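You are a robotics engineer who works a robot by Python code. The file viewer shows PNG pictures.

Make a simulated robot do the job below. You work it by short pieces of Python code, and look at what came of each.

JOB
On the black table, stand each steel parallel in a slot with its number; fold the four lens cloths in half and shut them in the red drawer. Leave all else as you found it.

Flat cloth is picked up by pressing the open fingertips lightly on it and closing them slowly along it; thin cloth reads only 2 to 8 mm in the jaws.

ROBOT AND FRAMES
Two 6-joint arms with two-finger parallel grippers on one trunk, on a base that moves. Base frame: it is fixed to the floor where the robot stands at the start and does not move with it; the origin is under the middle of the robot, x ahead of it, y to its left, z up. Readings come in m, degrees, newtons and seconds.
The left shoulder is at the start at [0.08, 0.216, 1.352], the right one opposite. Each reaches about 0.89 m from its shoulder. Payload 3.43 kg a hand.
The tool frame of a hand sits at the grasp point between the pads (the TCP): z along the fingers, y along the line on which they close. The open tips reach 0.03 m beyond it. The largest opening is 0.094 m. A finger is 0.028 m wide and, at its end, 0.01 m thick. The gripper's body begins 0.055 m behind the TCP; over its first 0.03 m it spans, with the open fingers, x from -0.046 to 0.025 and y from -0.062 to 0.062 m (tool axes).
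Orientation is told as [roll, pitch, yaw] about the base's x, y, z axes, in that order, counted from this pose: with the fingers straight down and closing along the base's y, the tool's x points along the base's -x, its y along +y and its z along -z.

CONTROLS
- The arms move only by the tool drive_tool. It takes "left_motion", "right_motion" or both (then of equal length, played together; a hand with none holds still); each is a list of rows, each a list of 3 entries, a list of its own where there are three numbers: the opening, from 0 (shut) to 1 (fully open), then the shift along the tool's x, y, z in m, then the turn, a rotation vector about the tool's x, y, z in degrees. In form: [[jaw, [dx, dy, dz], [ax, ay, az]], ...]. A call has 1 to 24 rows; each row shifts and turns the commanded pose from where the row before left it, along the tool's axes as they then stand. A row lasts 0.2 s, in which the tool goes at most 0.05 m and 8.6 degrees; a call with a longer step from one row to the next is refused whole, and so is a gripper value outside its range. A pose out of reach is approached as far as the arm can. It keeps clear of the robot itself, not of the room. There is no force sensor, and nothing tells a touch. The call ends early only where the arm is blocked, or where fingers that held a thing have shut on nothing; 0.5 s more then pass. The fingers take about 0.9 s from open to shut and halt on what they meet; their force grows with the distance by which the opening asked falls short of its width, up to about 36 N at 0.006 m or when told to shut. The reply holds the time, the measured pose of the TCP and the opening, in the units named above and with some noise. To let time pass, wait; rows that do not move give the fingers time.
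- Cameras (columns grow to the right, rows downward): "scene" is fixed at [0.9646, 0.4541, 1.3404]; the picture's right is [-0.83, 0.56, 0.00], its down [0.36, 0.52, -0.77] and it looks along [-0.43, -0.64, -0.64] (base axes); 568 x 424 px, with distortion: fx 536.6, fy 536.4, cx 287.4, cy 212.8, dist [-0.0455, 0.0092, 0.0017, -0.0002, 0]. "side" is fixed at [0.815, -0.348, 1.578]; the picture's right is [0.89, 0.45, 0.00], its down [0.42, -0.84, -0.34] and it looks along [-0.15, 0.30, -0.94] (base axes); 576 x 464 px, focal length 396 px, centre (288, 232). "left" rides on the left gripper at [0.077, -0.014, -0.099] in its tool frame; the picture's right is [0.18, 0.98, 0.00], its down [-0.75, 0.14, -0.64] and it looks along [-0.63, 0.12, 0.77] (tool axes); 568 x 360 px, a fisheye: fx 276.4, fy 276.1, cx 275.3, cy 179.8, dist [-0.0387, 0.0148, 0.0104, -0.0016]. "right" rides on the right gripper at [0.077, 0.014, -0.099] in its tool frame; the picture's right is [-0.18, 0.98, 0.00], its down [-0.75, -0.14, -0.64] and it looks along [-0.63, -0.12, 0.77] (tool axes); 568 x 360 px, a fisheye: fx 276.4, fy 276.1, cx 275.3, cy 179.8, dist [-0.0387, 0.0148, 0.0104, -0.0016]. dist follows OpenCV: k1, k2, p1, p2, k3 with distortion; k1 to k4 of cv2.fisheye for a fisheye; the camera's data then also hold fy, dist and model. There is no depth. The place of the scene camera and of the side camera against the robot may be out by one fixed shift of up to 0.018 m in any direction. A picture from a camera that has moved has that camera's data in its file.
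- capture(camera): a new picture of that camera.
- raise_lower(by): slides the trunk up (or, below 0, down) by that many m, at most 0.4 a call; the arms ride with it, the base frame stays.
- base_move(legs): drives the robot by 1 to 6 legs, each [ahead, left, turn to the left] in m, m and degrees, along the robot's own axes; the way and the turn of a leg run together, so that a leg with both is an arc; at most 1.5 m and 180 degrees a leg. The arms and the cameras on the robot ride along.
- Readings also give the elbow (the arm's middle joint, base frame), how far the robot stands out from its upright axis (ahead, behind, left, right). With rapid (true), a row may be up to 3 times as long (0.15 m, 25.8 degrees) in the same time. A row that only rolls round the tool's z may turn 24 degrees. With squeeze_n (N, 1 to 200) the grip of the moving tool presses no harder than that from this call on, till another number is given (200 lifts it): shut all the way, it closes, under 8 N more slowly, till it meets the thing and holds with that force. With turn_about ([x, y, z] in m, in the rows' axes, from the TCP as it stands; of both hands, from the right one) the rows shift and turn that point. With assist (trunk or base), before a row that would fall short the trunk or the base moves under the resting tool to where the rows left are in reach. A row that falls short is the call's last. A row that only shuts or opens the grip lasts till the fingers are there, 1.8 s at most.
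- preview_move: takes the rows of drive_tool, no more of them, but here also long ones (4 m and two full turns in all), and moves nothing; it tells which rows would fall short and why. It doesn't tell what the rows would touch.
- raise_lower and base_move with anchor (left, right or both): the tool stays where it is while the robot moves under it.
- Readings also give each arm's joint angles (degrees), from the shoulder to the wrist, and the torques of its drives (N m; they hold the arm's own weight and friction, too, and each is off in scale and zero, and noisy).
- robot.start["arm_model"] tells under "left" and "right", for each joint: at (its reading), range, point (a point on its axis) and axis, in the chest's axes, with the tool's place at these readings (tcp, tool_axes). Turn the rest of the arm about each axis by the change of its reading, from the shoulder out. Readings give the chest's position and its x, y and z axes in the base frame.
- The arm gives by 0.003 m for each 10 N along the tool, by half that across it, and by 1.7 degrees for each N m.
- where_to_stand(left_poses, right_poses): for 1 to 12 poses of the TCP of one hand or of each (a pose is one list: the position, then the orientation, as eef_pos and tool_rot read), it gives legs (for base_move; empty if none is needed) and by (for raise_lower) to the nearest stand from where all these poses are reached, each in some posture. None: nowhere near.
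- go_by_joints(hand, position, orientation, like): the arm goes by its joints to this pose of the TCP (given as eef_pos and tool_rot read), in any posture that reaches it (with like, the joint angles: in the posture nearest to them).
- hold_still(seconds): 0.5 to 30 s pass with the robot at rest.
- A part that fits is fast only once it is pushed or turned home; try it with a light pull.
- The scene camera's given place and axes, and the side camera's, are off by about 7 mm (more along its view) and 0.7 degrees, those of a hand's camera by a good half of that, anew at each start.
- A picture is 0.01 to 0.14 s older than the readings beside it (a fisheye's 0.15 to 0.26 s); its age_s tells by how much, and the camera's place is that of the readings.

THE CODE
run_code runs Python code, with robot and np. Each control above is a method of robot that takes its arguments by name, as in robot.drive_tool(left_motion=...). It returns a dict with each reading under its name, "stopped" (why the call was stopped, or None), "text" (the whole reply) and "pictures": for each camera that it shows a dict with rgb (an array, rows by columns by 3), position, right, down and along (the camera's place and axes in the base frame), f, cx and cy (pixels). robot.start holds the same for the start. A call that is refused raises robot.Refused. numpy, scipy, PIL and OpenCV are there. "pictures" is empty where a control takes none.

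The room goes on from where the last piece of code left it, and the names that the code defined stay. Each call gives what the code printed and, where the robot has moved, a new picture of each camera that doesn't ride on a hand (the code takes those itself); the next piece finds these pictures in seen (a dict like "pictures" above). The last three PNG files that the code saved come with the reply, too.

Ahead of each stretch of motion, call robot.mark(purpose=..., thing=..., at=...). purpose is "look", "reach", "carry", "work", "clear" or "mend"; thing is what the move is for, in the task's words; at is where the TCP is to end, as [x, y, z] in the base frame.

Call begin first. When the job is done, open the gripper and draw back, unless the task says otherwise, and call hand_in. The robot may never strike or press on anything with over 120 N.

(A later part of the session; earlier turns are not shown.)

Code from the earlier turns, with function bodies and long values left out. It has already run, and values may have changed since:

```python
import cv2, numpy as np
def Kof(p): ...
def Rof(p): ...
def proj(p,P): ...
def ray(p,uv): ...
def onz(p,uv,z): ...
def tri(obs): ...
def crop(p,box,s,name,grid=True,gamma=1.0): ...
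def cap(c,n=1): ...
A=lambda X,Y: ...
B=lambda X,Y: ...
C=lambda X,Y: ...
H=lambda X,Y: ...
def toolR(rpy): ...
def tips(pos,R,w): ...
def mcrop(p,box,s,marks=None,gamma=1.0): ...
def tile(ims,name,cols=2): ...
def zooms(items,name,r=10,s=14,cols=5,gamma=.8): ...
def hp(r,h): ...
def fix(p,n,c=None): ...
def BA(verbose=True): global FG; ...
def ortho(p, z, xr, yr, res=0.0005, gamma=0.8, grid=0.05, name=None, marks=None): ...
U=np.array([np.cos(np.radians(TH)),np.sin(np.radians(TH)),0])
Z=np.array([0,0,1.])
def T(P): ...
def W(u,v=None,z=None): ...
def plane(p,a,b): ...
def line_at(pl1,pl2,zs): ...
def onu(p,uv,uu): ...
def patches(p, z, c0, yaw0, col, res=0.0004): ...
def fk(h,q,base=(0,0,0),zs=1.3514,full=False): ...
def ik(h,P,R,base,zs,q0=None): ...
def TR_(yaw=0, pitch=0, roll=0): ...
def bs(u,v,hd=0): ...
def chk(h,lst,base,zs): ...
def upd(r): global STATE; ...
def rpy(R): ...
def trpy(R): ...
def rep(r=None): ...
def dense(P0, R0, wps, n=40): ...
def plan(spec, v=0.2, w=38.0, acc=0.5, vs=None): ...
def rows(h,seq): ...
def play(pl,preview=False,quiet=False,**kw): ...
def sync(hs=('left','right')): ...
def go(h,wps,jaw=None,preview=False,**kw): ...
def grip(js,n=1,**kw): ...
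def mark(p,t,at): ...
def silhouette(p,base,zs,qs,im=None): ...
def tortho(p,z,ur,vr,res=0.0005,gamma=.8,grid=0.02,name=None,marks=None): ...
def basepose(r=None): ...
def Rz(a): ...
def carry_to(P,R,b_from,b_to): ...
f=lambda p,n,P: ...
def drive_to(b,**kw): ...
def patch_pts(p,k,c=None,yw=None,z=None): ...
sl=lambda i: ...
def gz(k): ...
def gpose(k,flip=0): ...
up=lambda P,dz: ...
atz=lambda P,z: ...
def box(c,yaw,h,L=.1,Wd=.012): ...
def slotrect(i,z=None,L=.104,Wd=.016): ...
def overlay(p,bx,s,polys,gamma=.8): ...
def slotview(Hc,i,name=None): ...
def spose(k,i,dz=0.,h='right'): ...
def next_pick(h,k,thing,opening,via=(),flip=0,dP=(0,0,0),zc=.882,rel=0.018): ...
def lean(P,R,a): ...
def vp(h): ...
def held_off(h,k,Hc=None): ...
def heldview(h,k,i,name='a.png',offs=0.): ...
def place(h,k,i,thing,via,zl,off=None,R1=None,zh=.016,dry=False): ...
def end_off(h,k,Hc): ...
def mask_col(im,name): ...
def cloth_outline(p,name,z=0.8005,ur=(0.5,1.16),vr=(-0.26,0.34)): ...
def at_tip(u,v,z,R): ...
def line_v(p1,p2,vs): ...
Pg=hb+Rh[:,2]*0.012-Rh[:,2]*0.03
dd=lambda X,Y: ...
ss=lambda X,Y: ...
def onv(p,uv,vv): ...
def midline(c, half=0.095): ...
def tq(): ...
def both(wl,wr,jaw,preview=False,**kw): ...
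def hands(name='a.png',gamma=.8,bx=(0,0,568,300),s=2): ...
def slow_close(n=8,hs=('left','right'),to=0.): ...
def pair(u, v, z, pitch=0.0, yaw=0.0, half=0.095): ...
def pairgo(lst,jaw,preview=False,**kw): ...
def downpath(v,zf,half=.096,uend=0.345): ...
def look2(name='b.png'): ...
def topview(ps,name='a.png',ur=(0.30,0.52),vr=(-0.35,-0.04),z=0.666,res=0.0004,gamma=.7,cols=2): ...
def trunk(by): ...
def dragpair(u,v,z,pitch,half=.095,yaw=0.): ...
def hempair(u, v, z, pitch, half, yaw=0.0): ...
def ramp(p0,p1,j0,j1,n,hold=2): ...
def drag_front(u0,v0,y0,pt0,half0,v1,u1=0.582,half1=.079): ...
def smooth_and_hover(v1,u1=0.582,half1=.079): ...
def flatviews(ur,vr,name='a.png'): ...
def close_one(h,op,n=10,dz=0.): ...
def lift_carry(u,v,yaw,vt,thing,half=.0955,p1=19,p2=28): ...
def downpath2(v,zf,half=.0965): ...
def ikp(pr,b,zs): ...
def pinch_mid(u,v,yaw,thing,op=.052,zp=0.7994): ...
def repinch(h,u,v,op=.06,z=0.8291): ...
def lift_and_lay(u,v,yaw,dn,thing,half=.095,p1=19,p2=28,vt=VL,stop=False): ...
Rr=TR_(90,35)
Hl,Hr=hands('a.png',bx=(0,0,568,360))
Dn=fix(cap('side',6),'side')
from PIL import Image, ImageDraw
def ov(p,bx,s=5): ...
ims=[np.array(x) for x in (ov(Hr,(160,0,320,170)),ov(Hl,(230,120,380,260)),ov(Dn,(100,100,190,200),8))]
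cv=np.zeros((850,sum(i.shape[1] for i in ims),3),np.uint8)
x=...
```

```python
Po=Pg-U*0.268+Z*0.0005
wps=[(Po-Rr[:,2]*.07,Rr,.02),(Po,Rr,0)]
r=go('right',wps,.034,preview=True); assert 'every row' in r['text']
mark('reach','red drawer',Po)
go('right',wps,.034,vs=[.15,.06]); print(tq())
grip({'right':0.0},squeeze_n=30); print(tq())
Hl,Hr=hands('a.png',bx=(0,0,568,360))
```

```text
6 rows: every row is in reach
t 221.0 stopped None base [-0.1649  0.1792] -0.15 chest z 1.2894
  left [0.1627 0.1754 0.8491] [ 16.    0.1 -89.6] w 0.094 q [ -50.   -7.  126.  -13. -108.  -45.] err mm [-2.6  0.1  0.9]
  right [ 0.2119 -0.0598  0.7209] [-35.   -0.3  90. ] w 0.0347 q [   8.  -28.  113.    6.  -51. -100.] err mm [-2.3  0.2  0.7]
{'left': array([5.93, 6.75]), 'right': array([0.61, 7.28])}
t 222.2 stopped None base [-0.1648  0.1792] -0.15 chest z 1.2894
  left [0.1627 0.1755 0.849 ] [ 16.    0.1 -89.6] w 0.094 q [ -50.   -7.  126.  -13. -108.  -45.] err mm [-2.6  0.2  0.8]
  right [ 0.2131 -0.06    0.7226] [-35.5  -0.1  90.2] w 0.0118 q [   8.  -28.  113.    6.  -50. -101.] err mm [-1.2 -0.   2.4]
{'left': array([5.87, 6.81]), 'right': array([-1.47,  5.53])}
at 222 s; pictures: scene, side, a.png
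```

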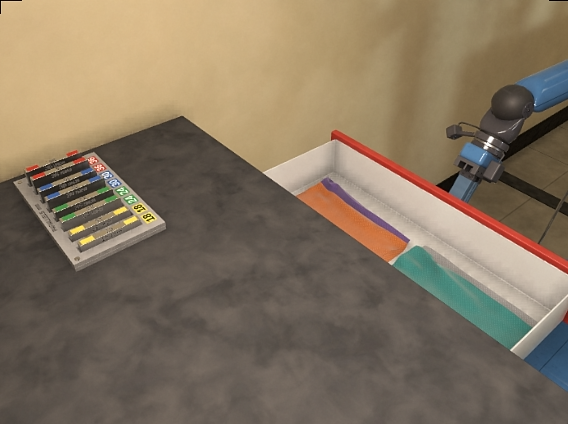

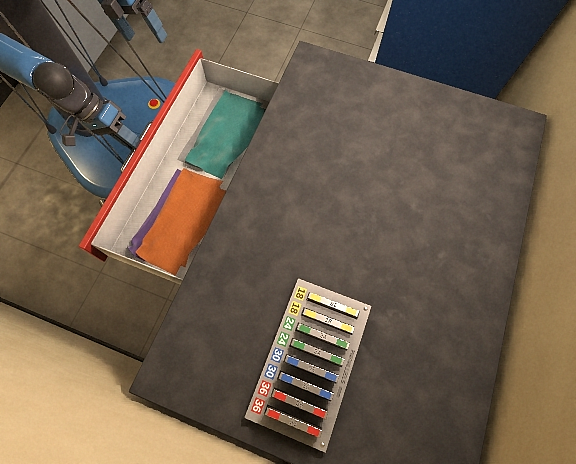

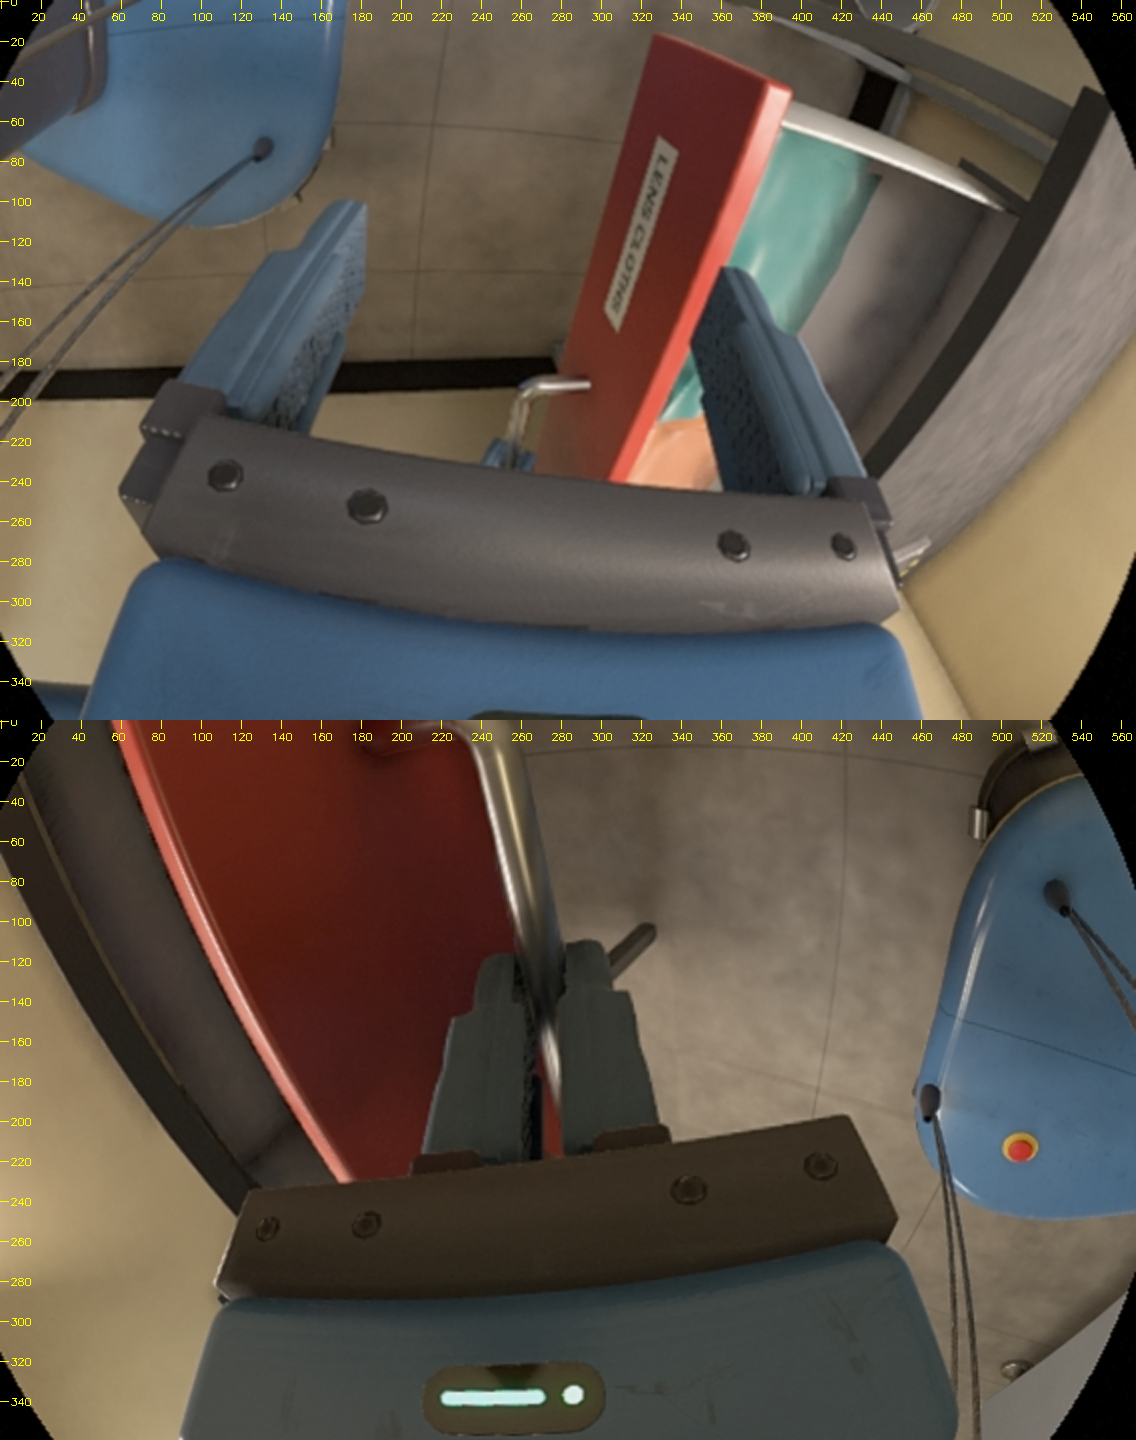

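```python
Pe=Po+U*0.2715+Z*0.001
wps=[(Po+U*0.25+Z*0.001,Rr,.003),(Pe,Rr,0)]
r=go('right',wps,0,preview=True); assert 'every row' in r['text']
mark('work','red drawer',Pe)
go('right',wps,0,vs=[.11,.025],acc=.2); print(tq())
Hl,Hr=hands('a.png',bx=(0,0,568,360))
```

```text
9 rows: every row is in reach
t 226.1 stopped None base [-0.1649  0.1792] -0.15 chest z 1.2894
  left [0.1624 0.1753 0.8493] [ 16.    0.1 -89.6] w 0.094 q [ -50.   -7.  126.  -13. -108.  -45.] err mm [-2.9 -0.1  1.1]
  right [ 0.4817 -0.0607  0.7227] [-35.1   0.2  90.2] w 0.0118 q [  3.  16.  70.   2. -51. -94.] err mm [-4.  -0.7  1.5]
{'left': array([6.1 , 7.17]), 'right': array([21.93,  8.31])}
at 226 s; pictures: scene, side, a.png
```

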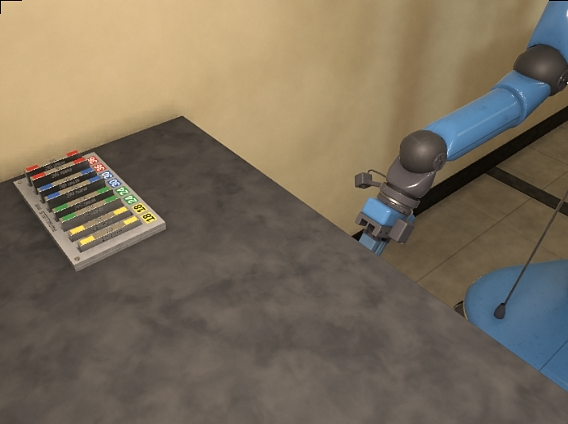

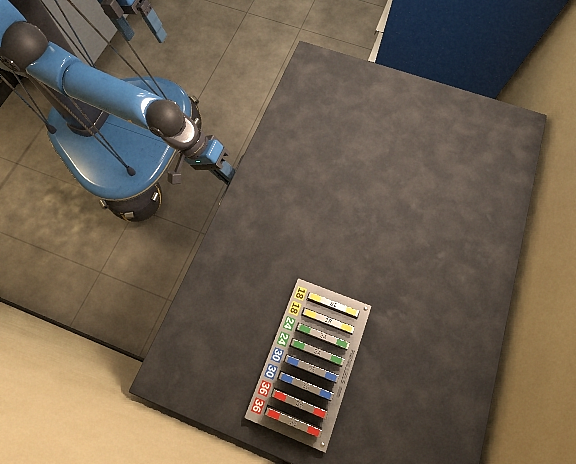

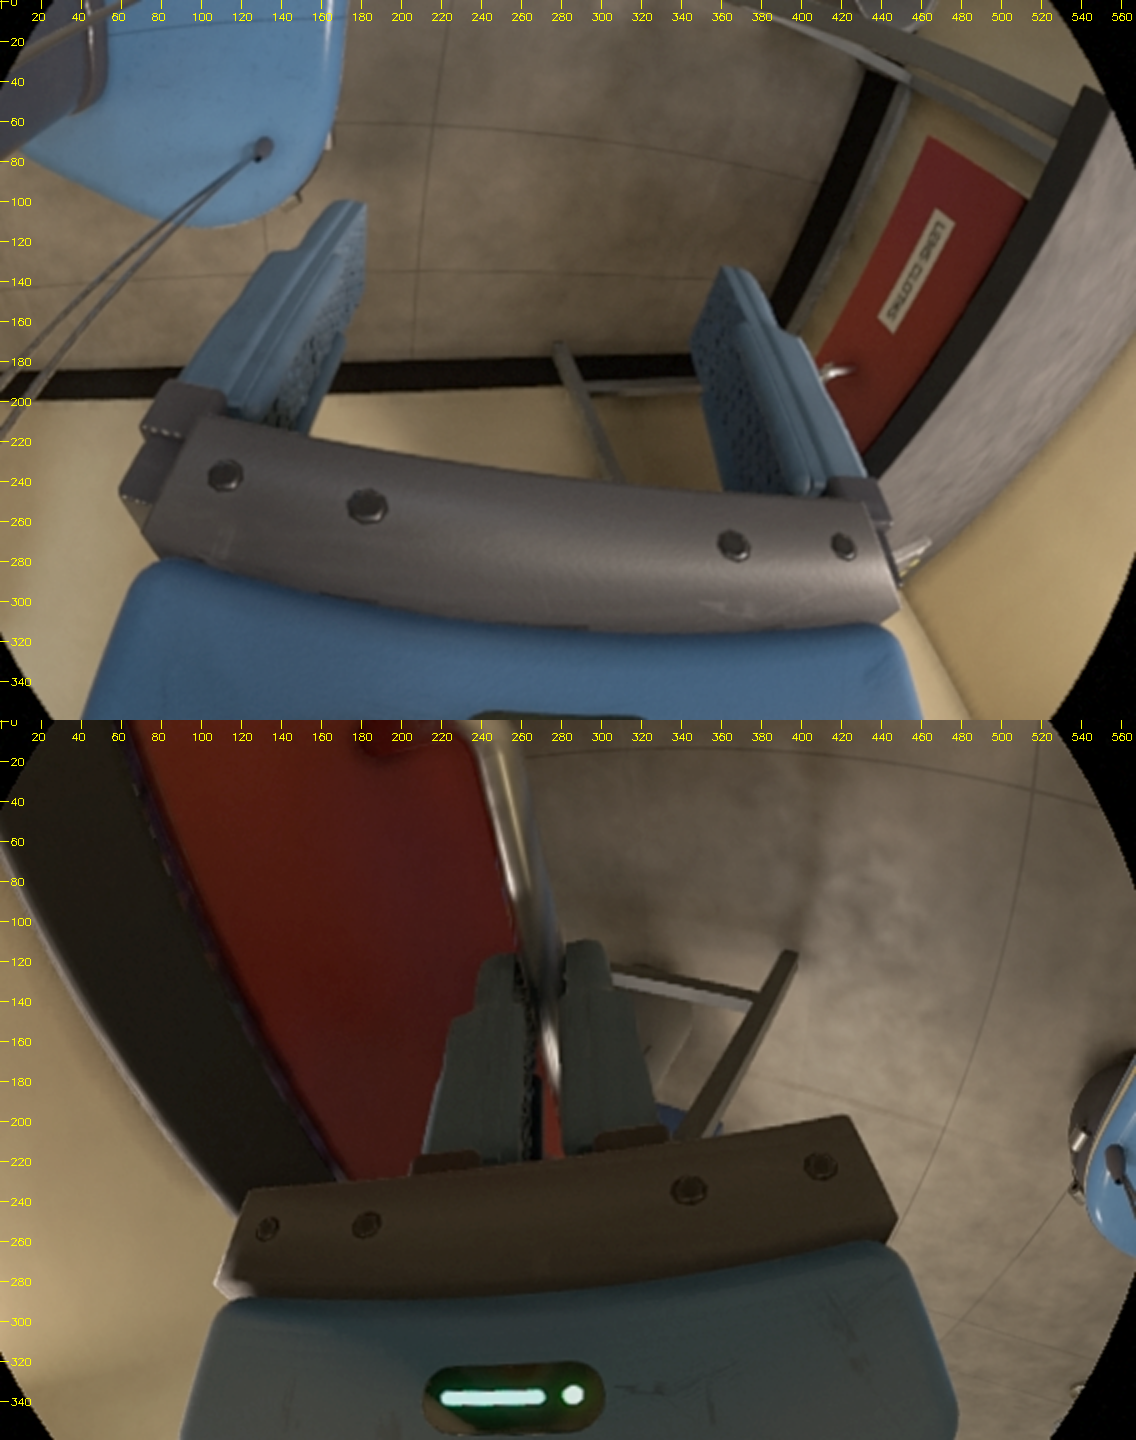

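```python
Pb=Pe-Rr[:,2]*.06; Pc=W(0.34,-0.06,0.85)
wps=[(Pb-U*.003,Rr,.02),(Pc,TR_(90,28),0)]
mark('clear','red drawer',Pc)
play({'right':[(Pe-U*.001,Rr,.034)]},squeeze_n=200)
r=go('right',wps,[.034,.094],preview=True); assert 'every row' in r['text']
go('right',wps,[.034,.094],vs=[.08,.18])
Hl,Hr=hands('a.png',bx=(0,0,568,360))
Dn=fix(cap('side',10),'side'); Sn=fix(cap('scene',8),'scene')
S0=fix(robot.start['pictures']['side'],'side')
tile([mcrop(S0,(195,130,265,220),9,gamma=.8),mcrop(Dn,(195,130,265,220),9,gamma=.8)],'b.png')
tile([mcrop(Dn,(235,270,385,460),5,gamma=.9),mcrop(Sn,(5,140,175,280),6,gamma=.9)],'c.png')
```

```text
t 227.1 stopped None base [-0.1648  0.1792] -0.15 chest z 1.2894
  left [0.1626 0.1753 0.8492] [ 16.    0.1 -89.6] w 0.094 q [ -50.   -7.  126.  -13. -108.  -45.] err mm [-2.7 -0.   1. ]
  right [ 0.4826 -0.0598  0.7234] [-35.1   0.2  90.2] w 0.0338 q [  3.  16.  70.   2. -51. -94.] err mm [-2.1  0.2  2.2]
7 rows: every row is in reach
t 230.1 stopped None base [-0.1649  0.1792] -0.15 chest z 1.2894
  left [0.1626 0.1754 0.8491] [ 16.    0.1 -89.6] w 0.094 q [ -50.   -7.  126.  -13. -108.  -45.] err mm [-2.7  0.1  0.9]
  right [ 0.3374 -0.0599  0.852 ] [-28.2   0.   90. ] w 0.094 q [  4.  -2. 118.   2. -88. -94.] err mm [-2.6  0.1  2. ]
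at 230 s; pictures: scene, side, a.png, b.png
```

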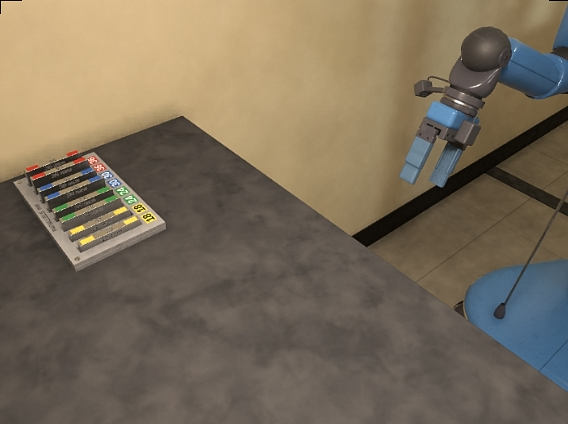

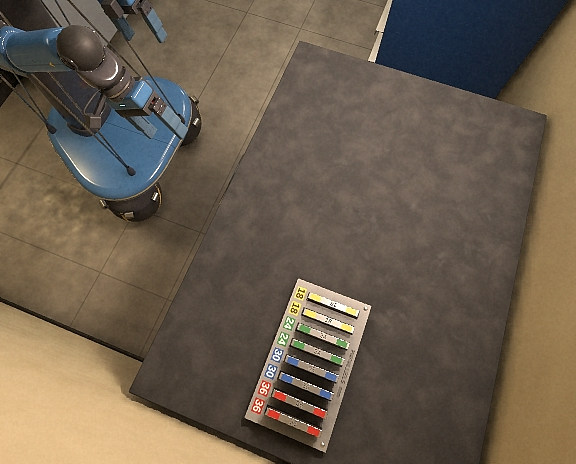

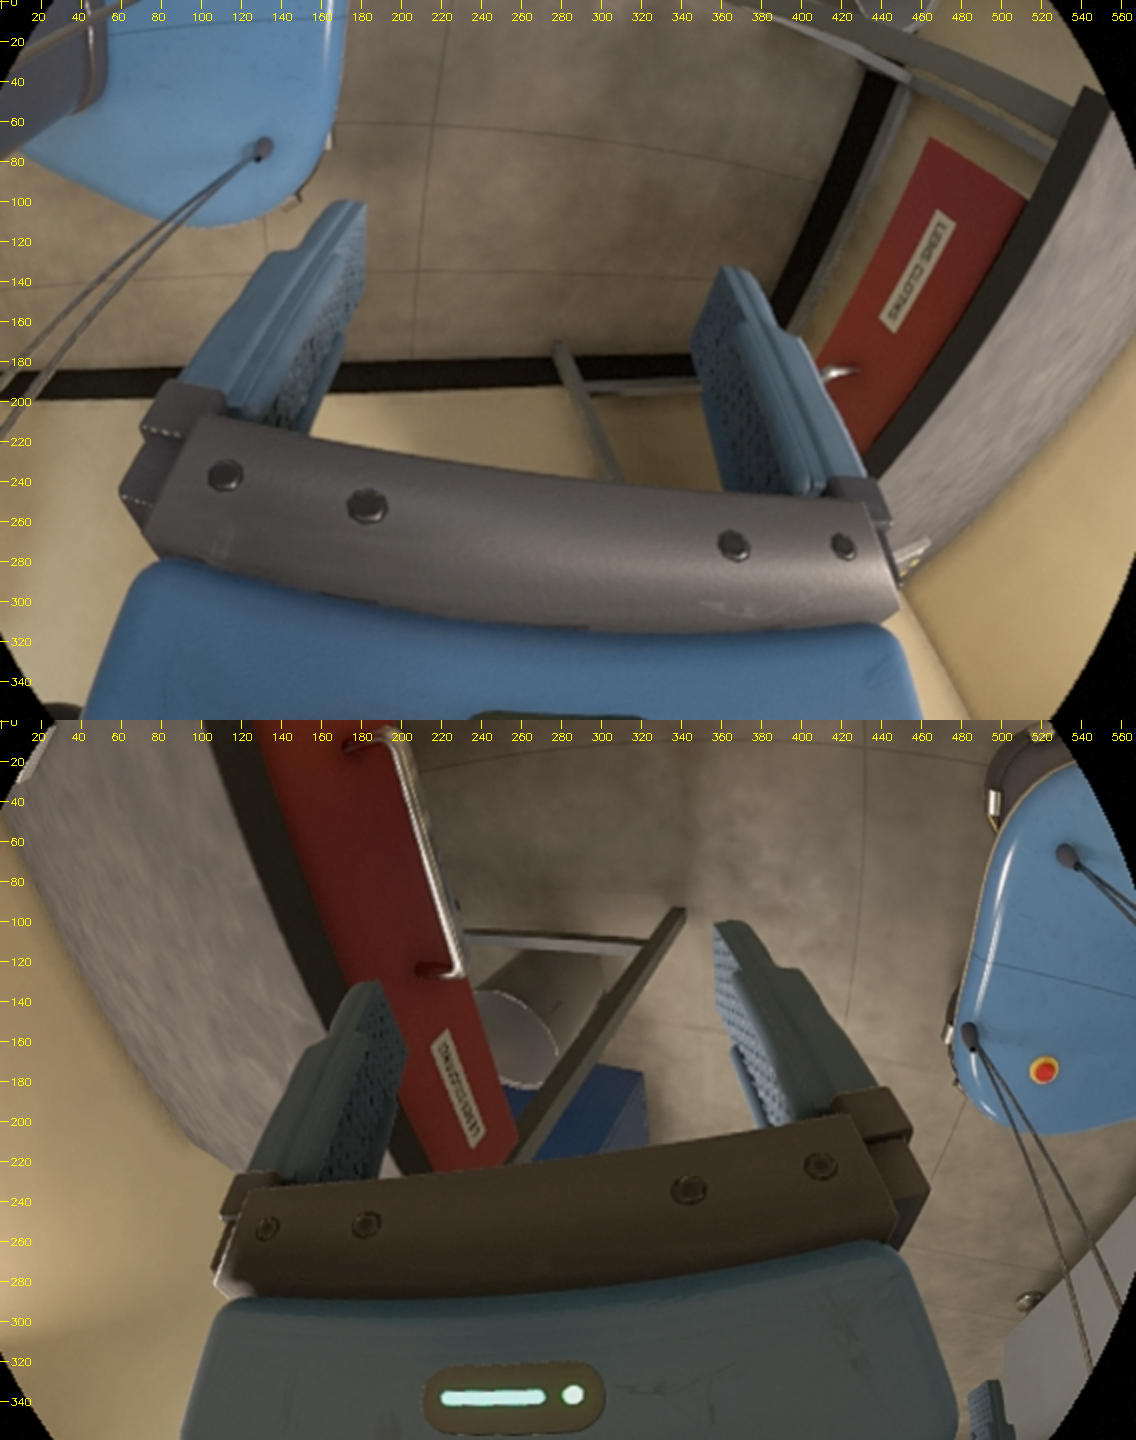

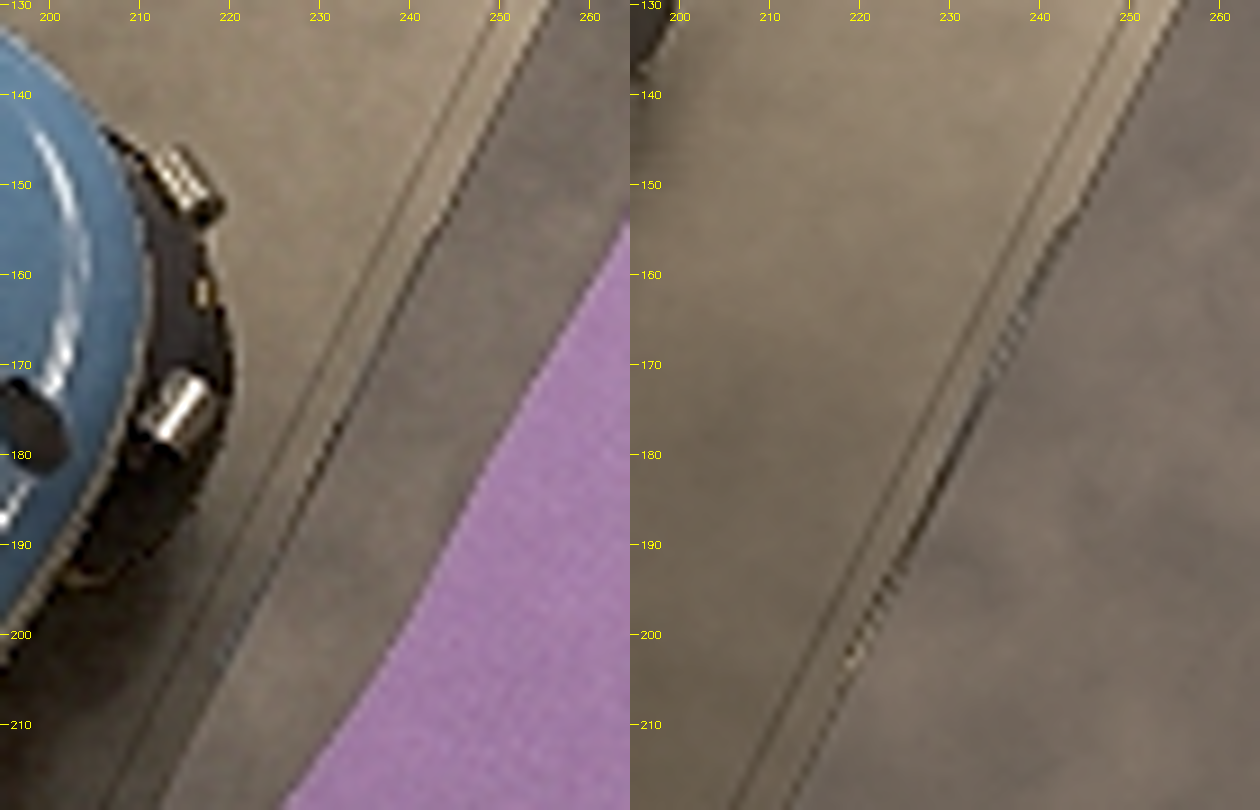

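```python
tile([mcrop(Dn,(235,270,385,460),5,gamma=.9),mcrop(Sn,(5,140,175,280),5,gamma=.9)],'c.png')
tile([np.uint8(robot.start['pictures']['side']['rgb']),np.uint8(np.clip(Dn['rgb'],0,255)),np.uint8(robot.start['pictures']['scene']['rgb']),np.uint8(np.clip(Sn['rgb'],0,255))],'a.png')
```

```text
at 230 s; pictures: c.png, a.png
```

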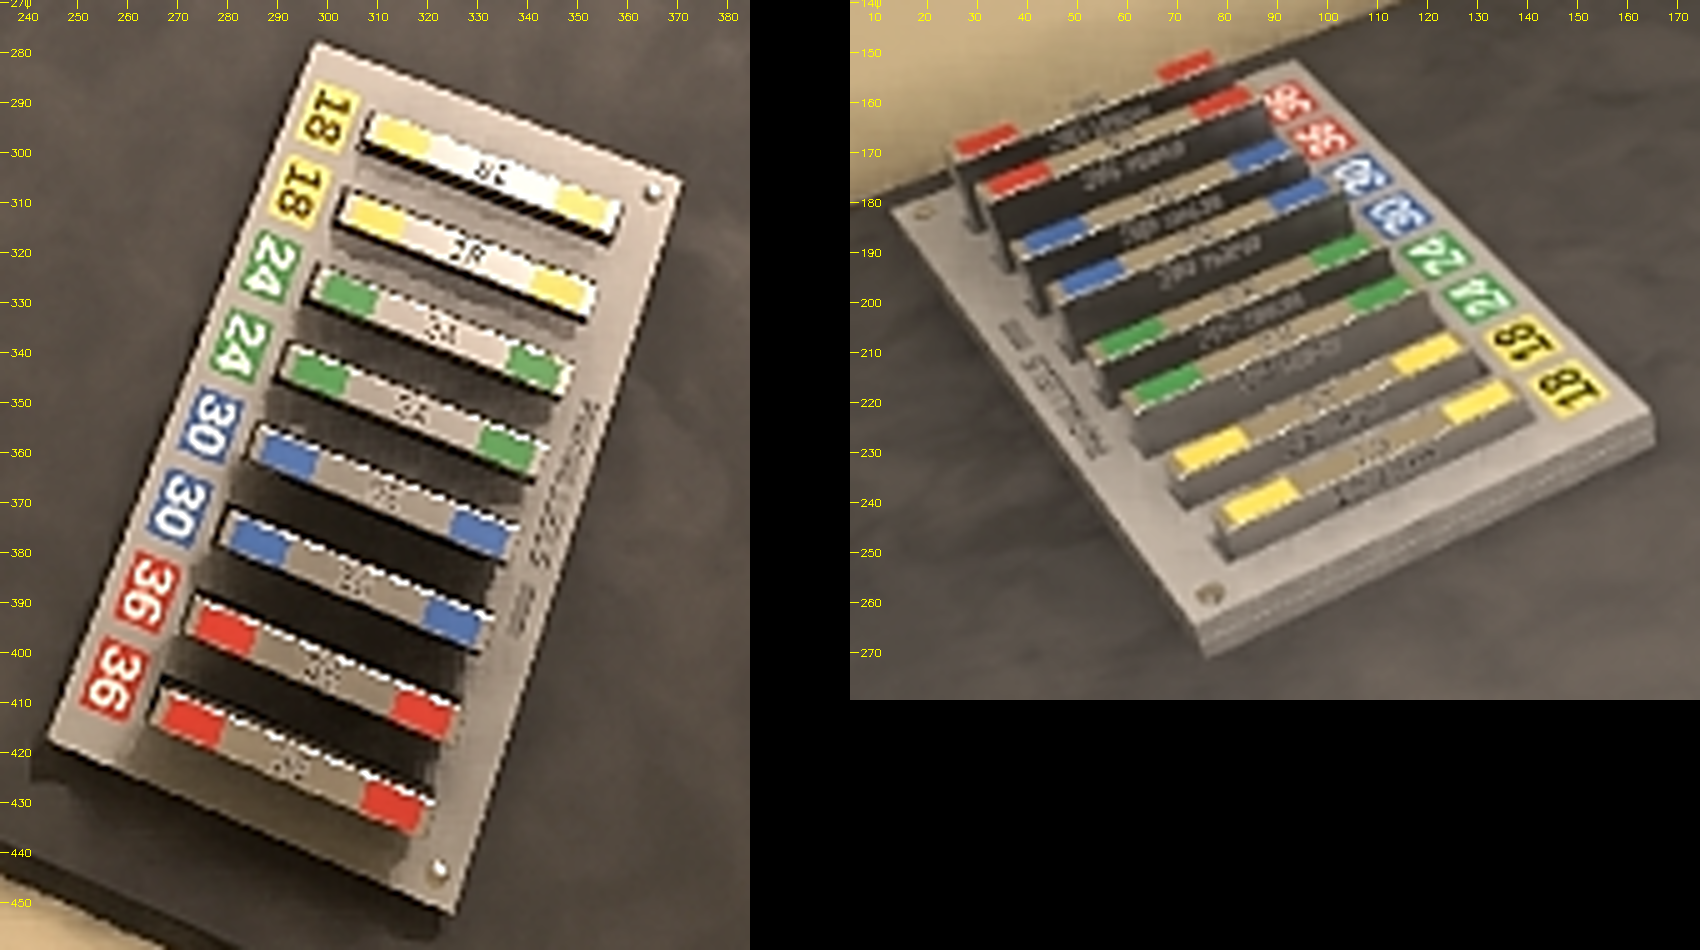

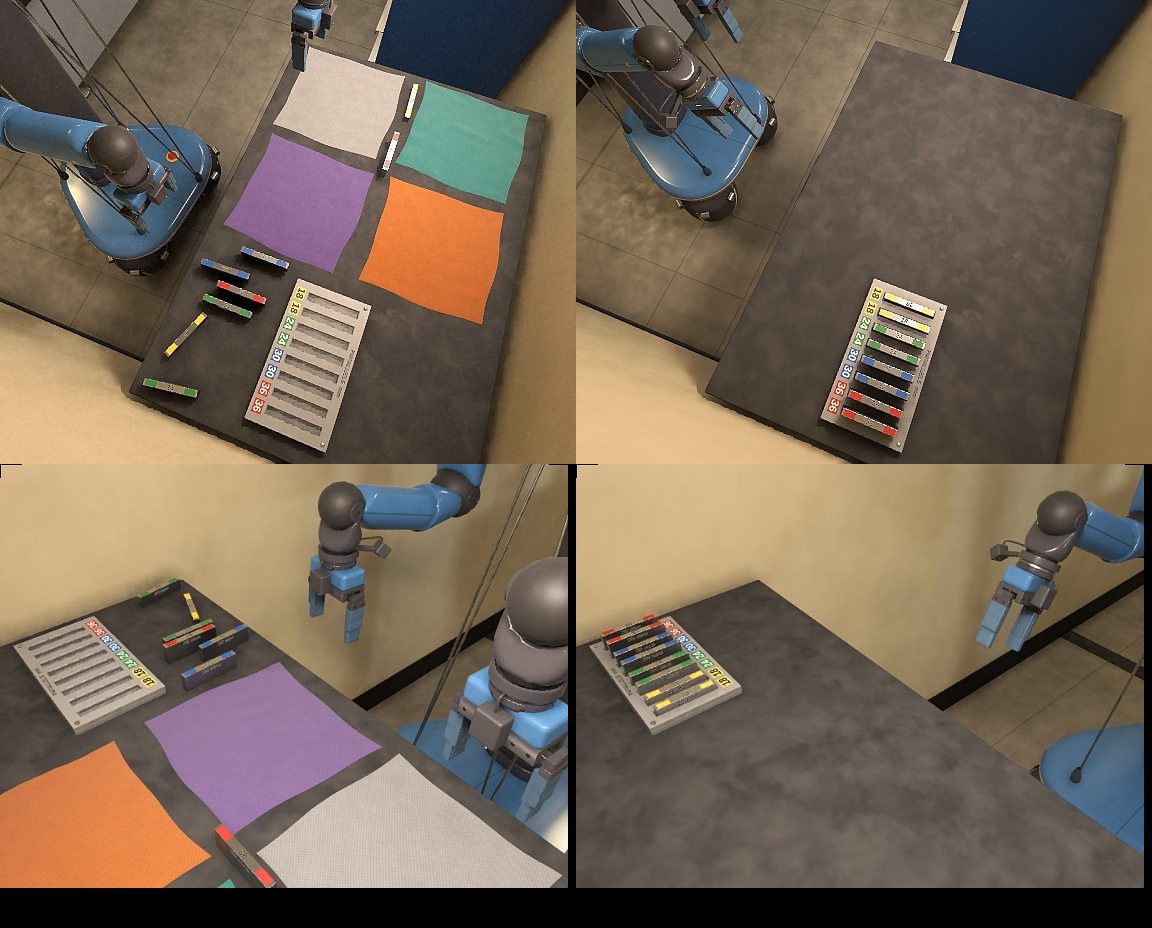

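Request:
hand_in()

```text
Handed in.
```

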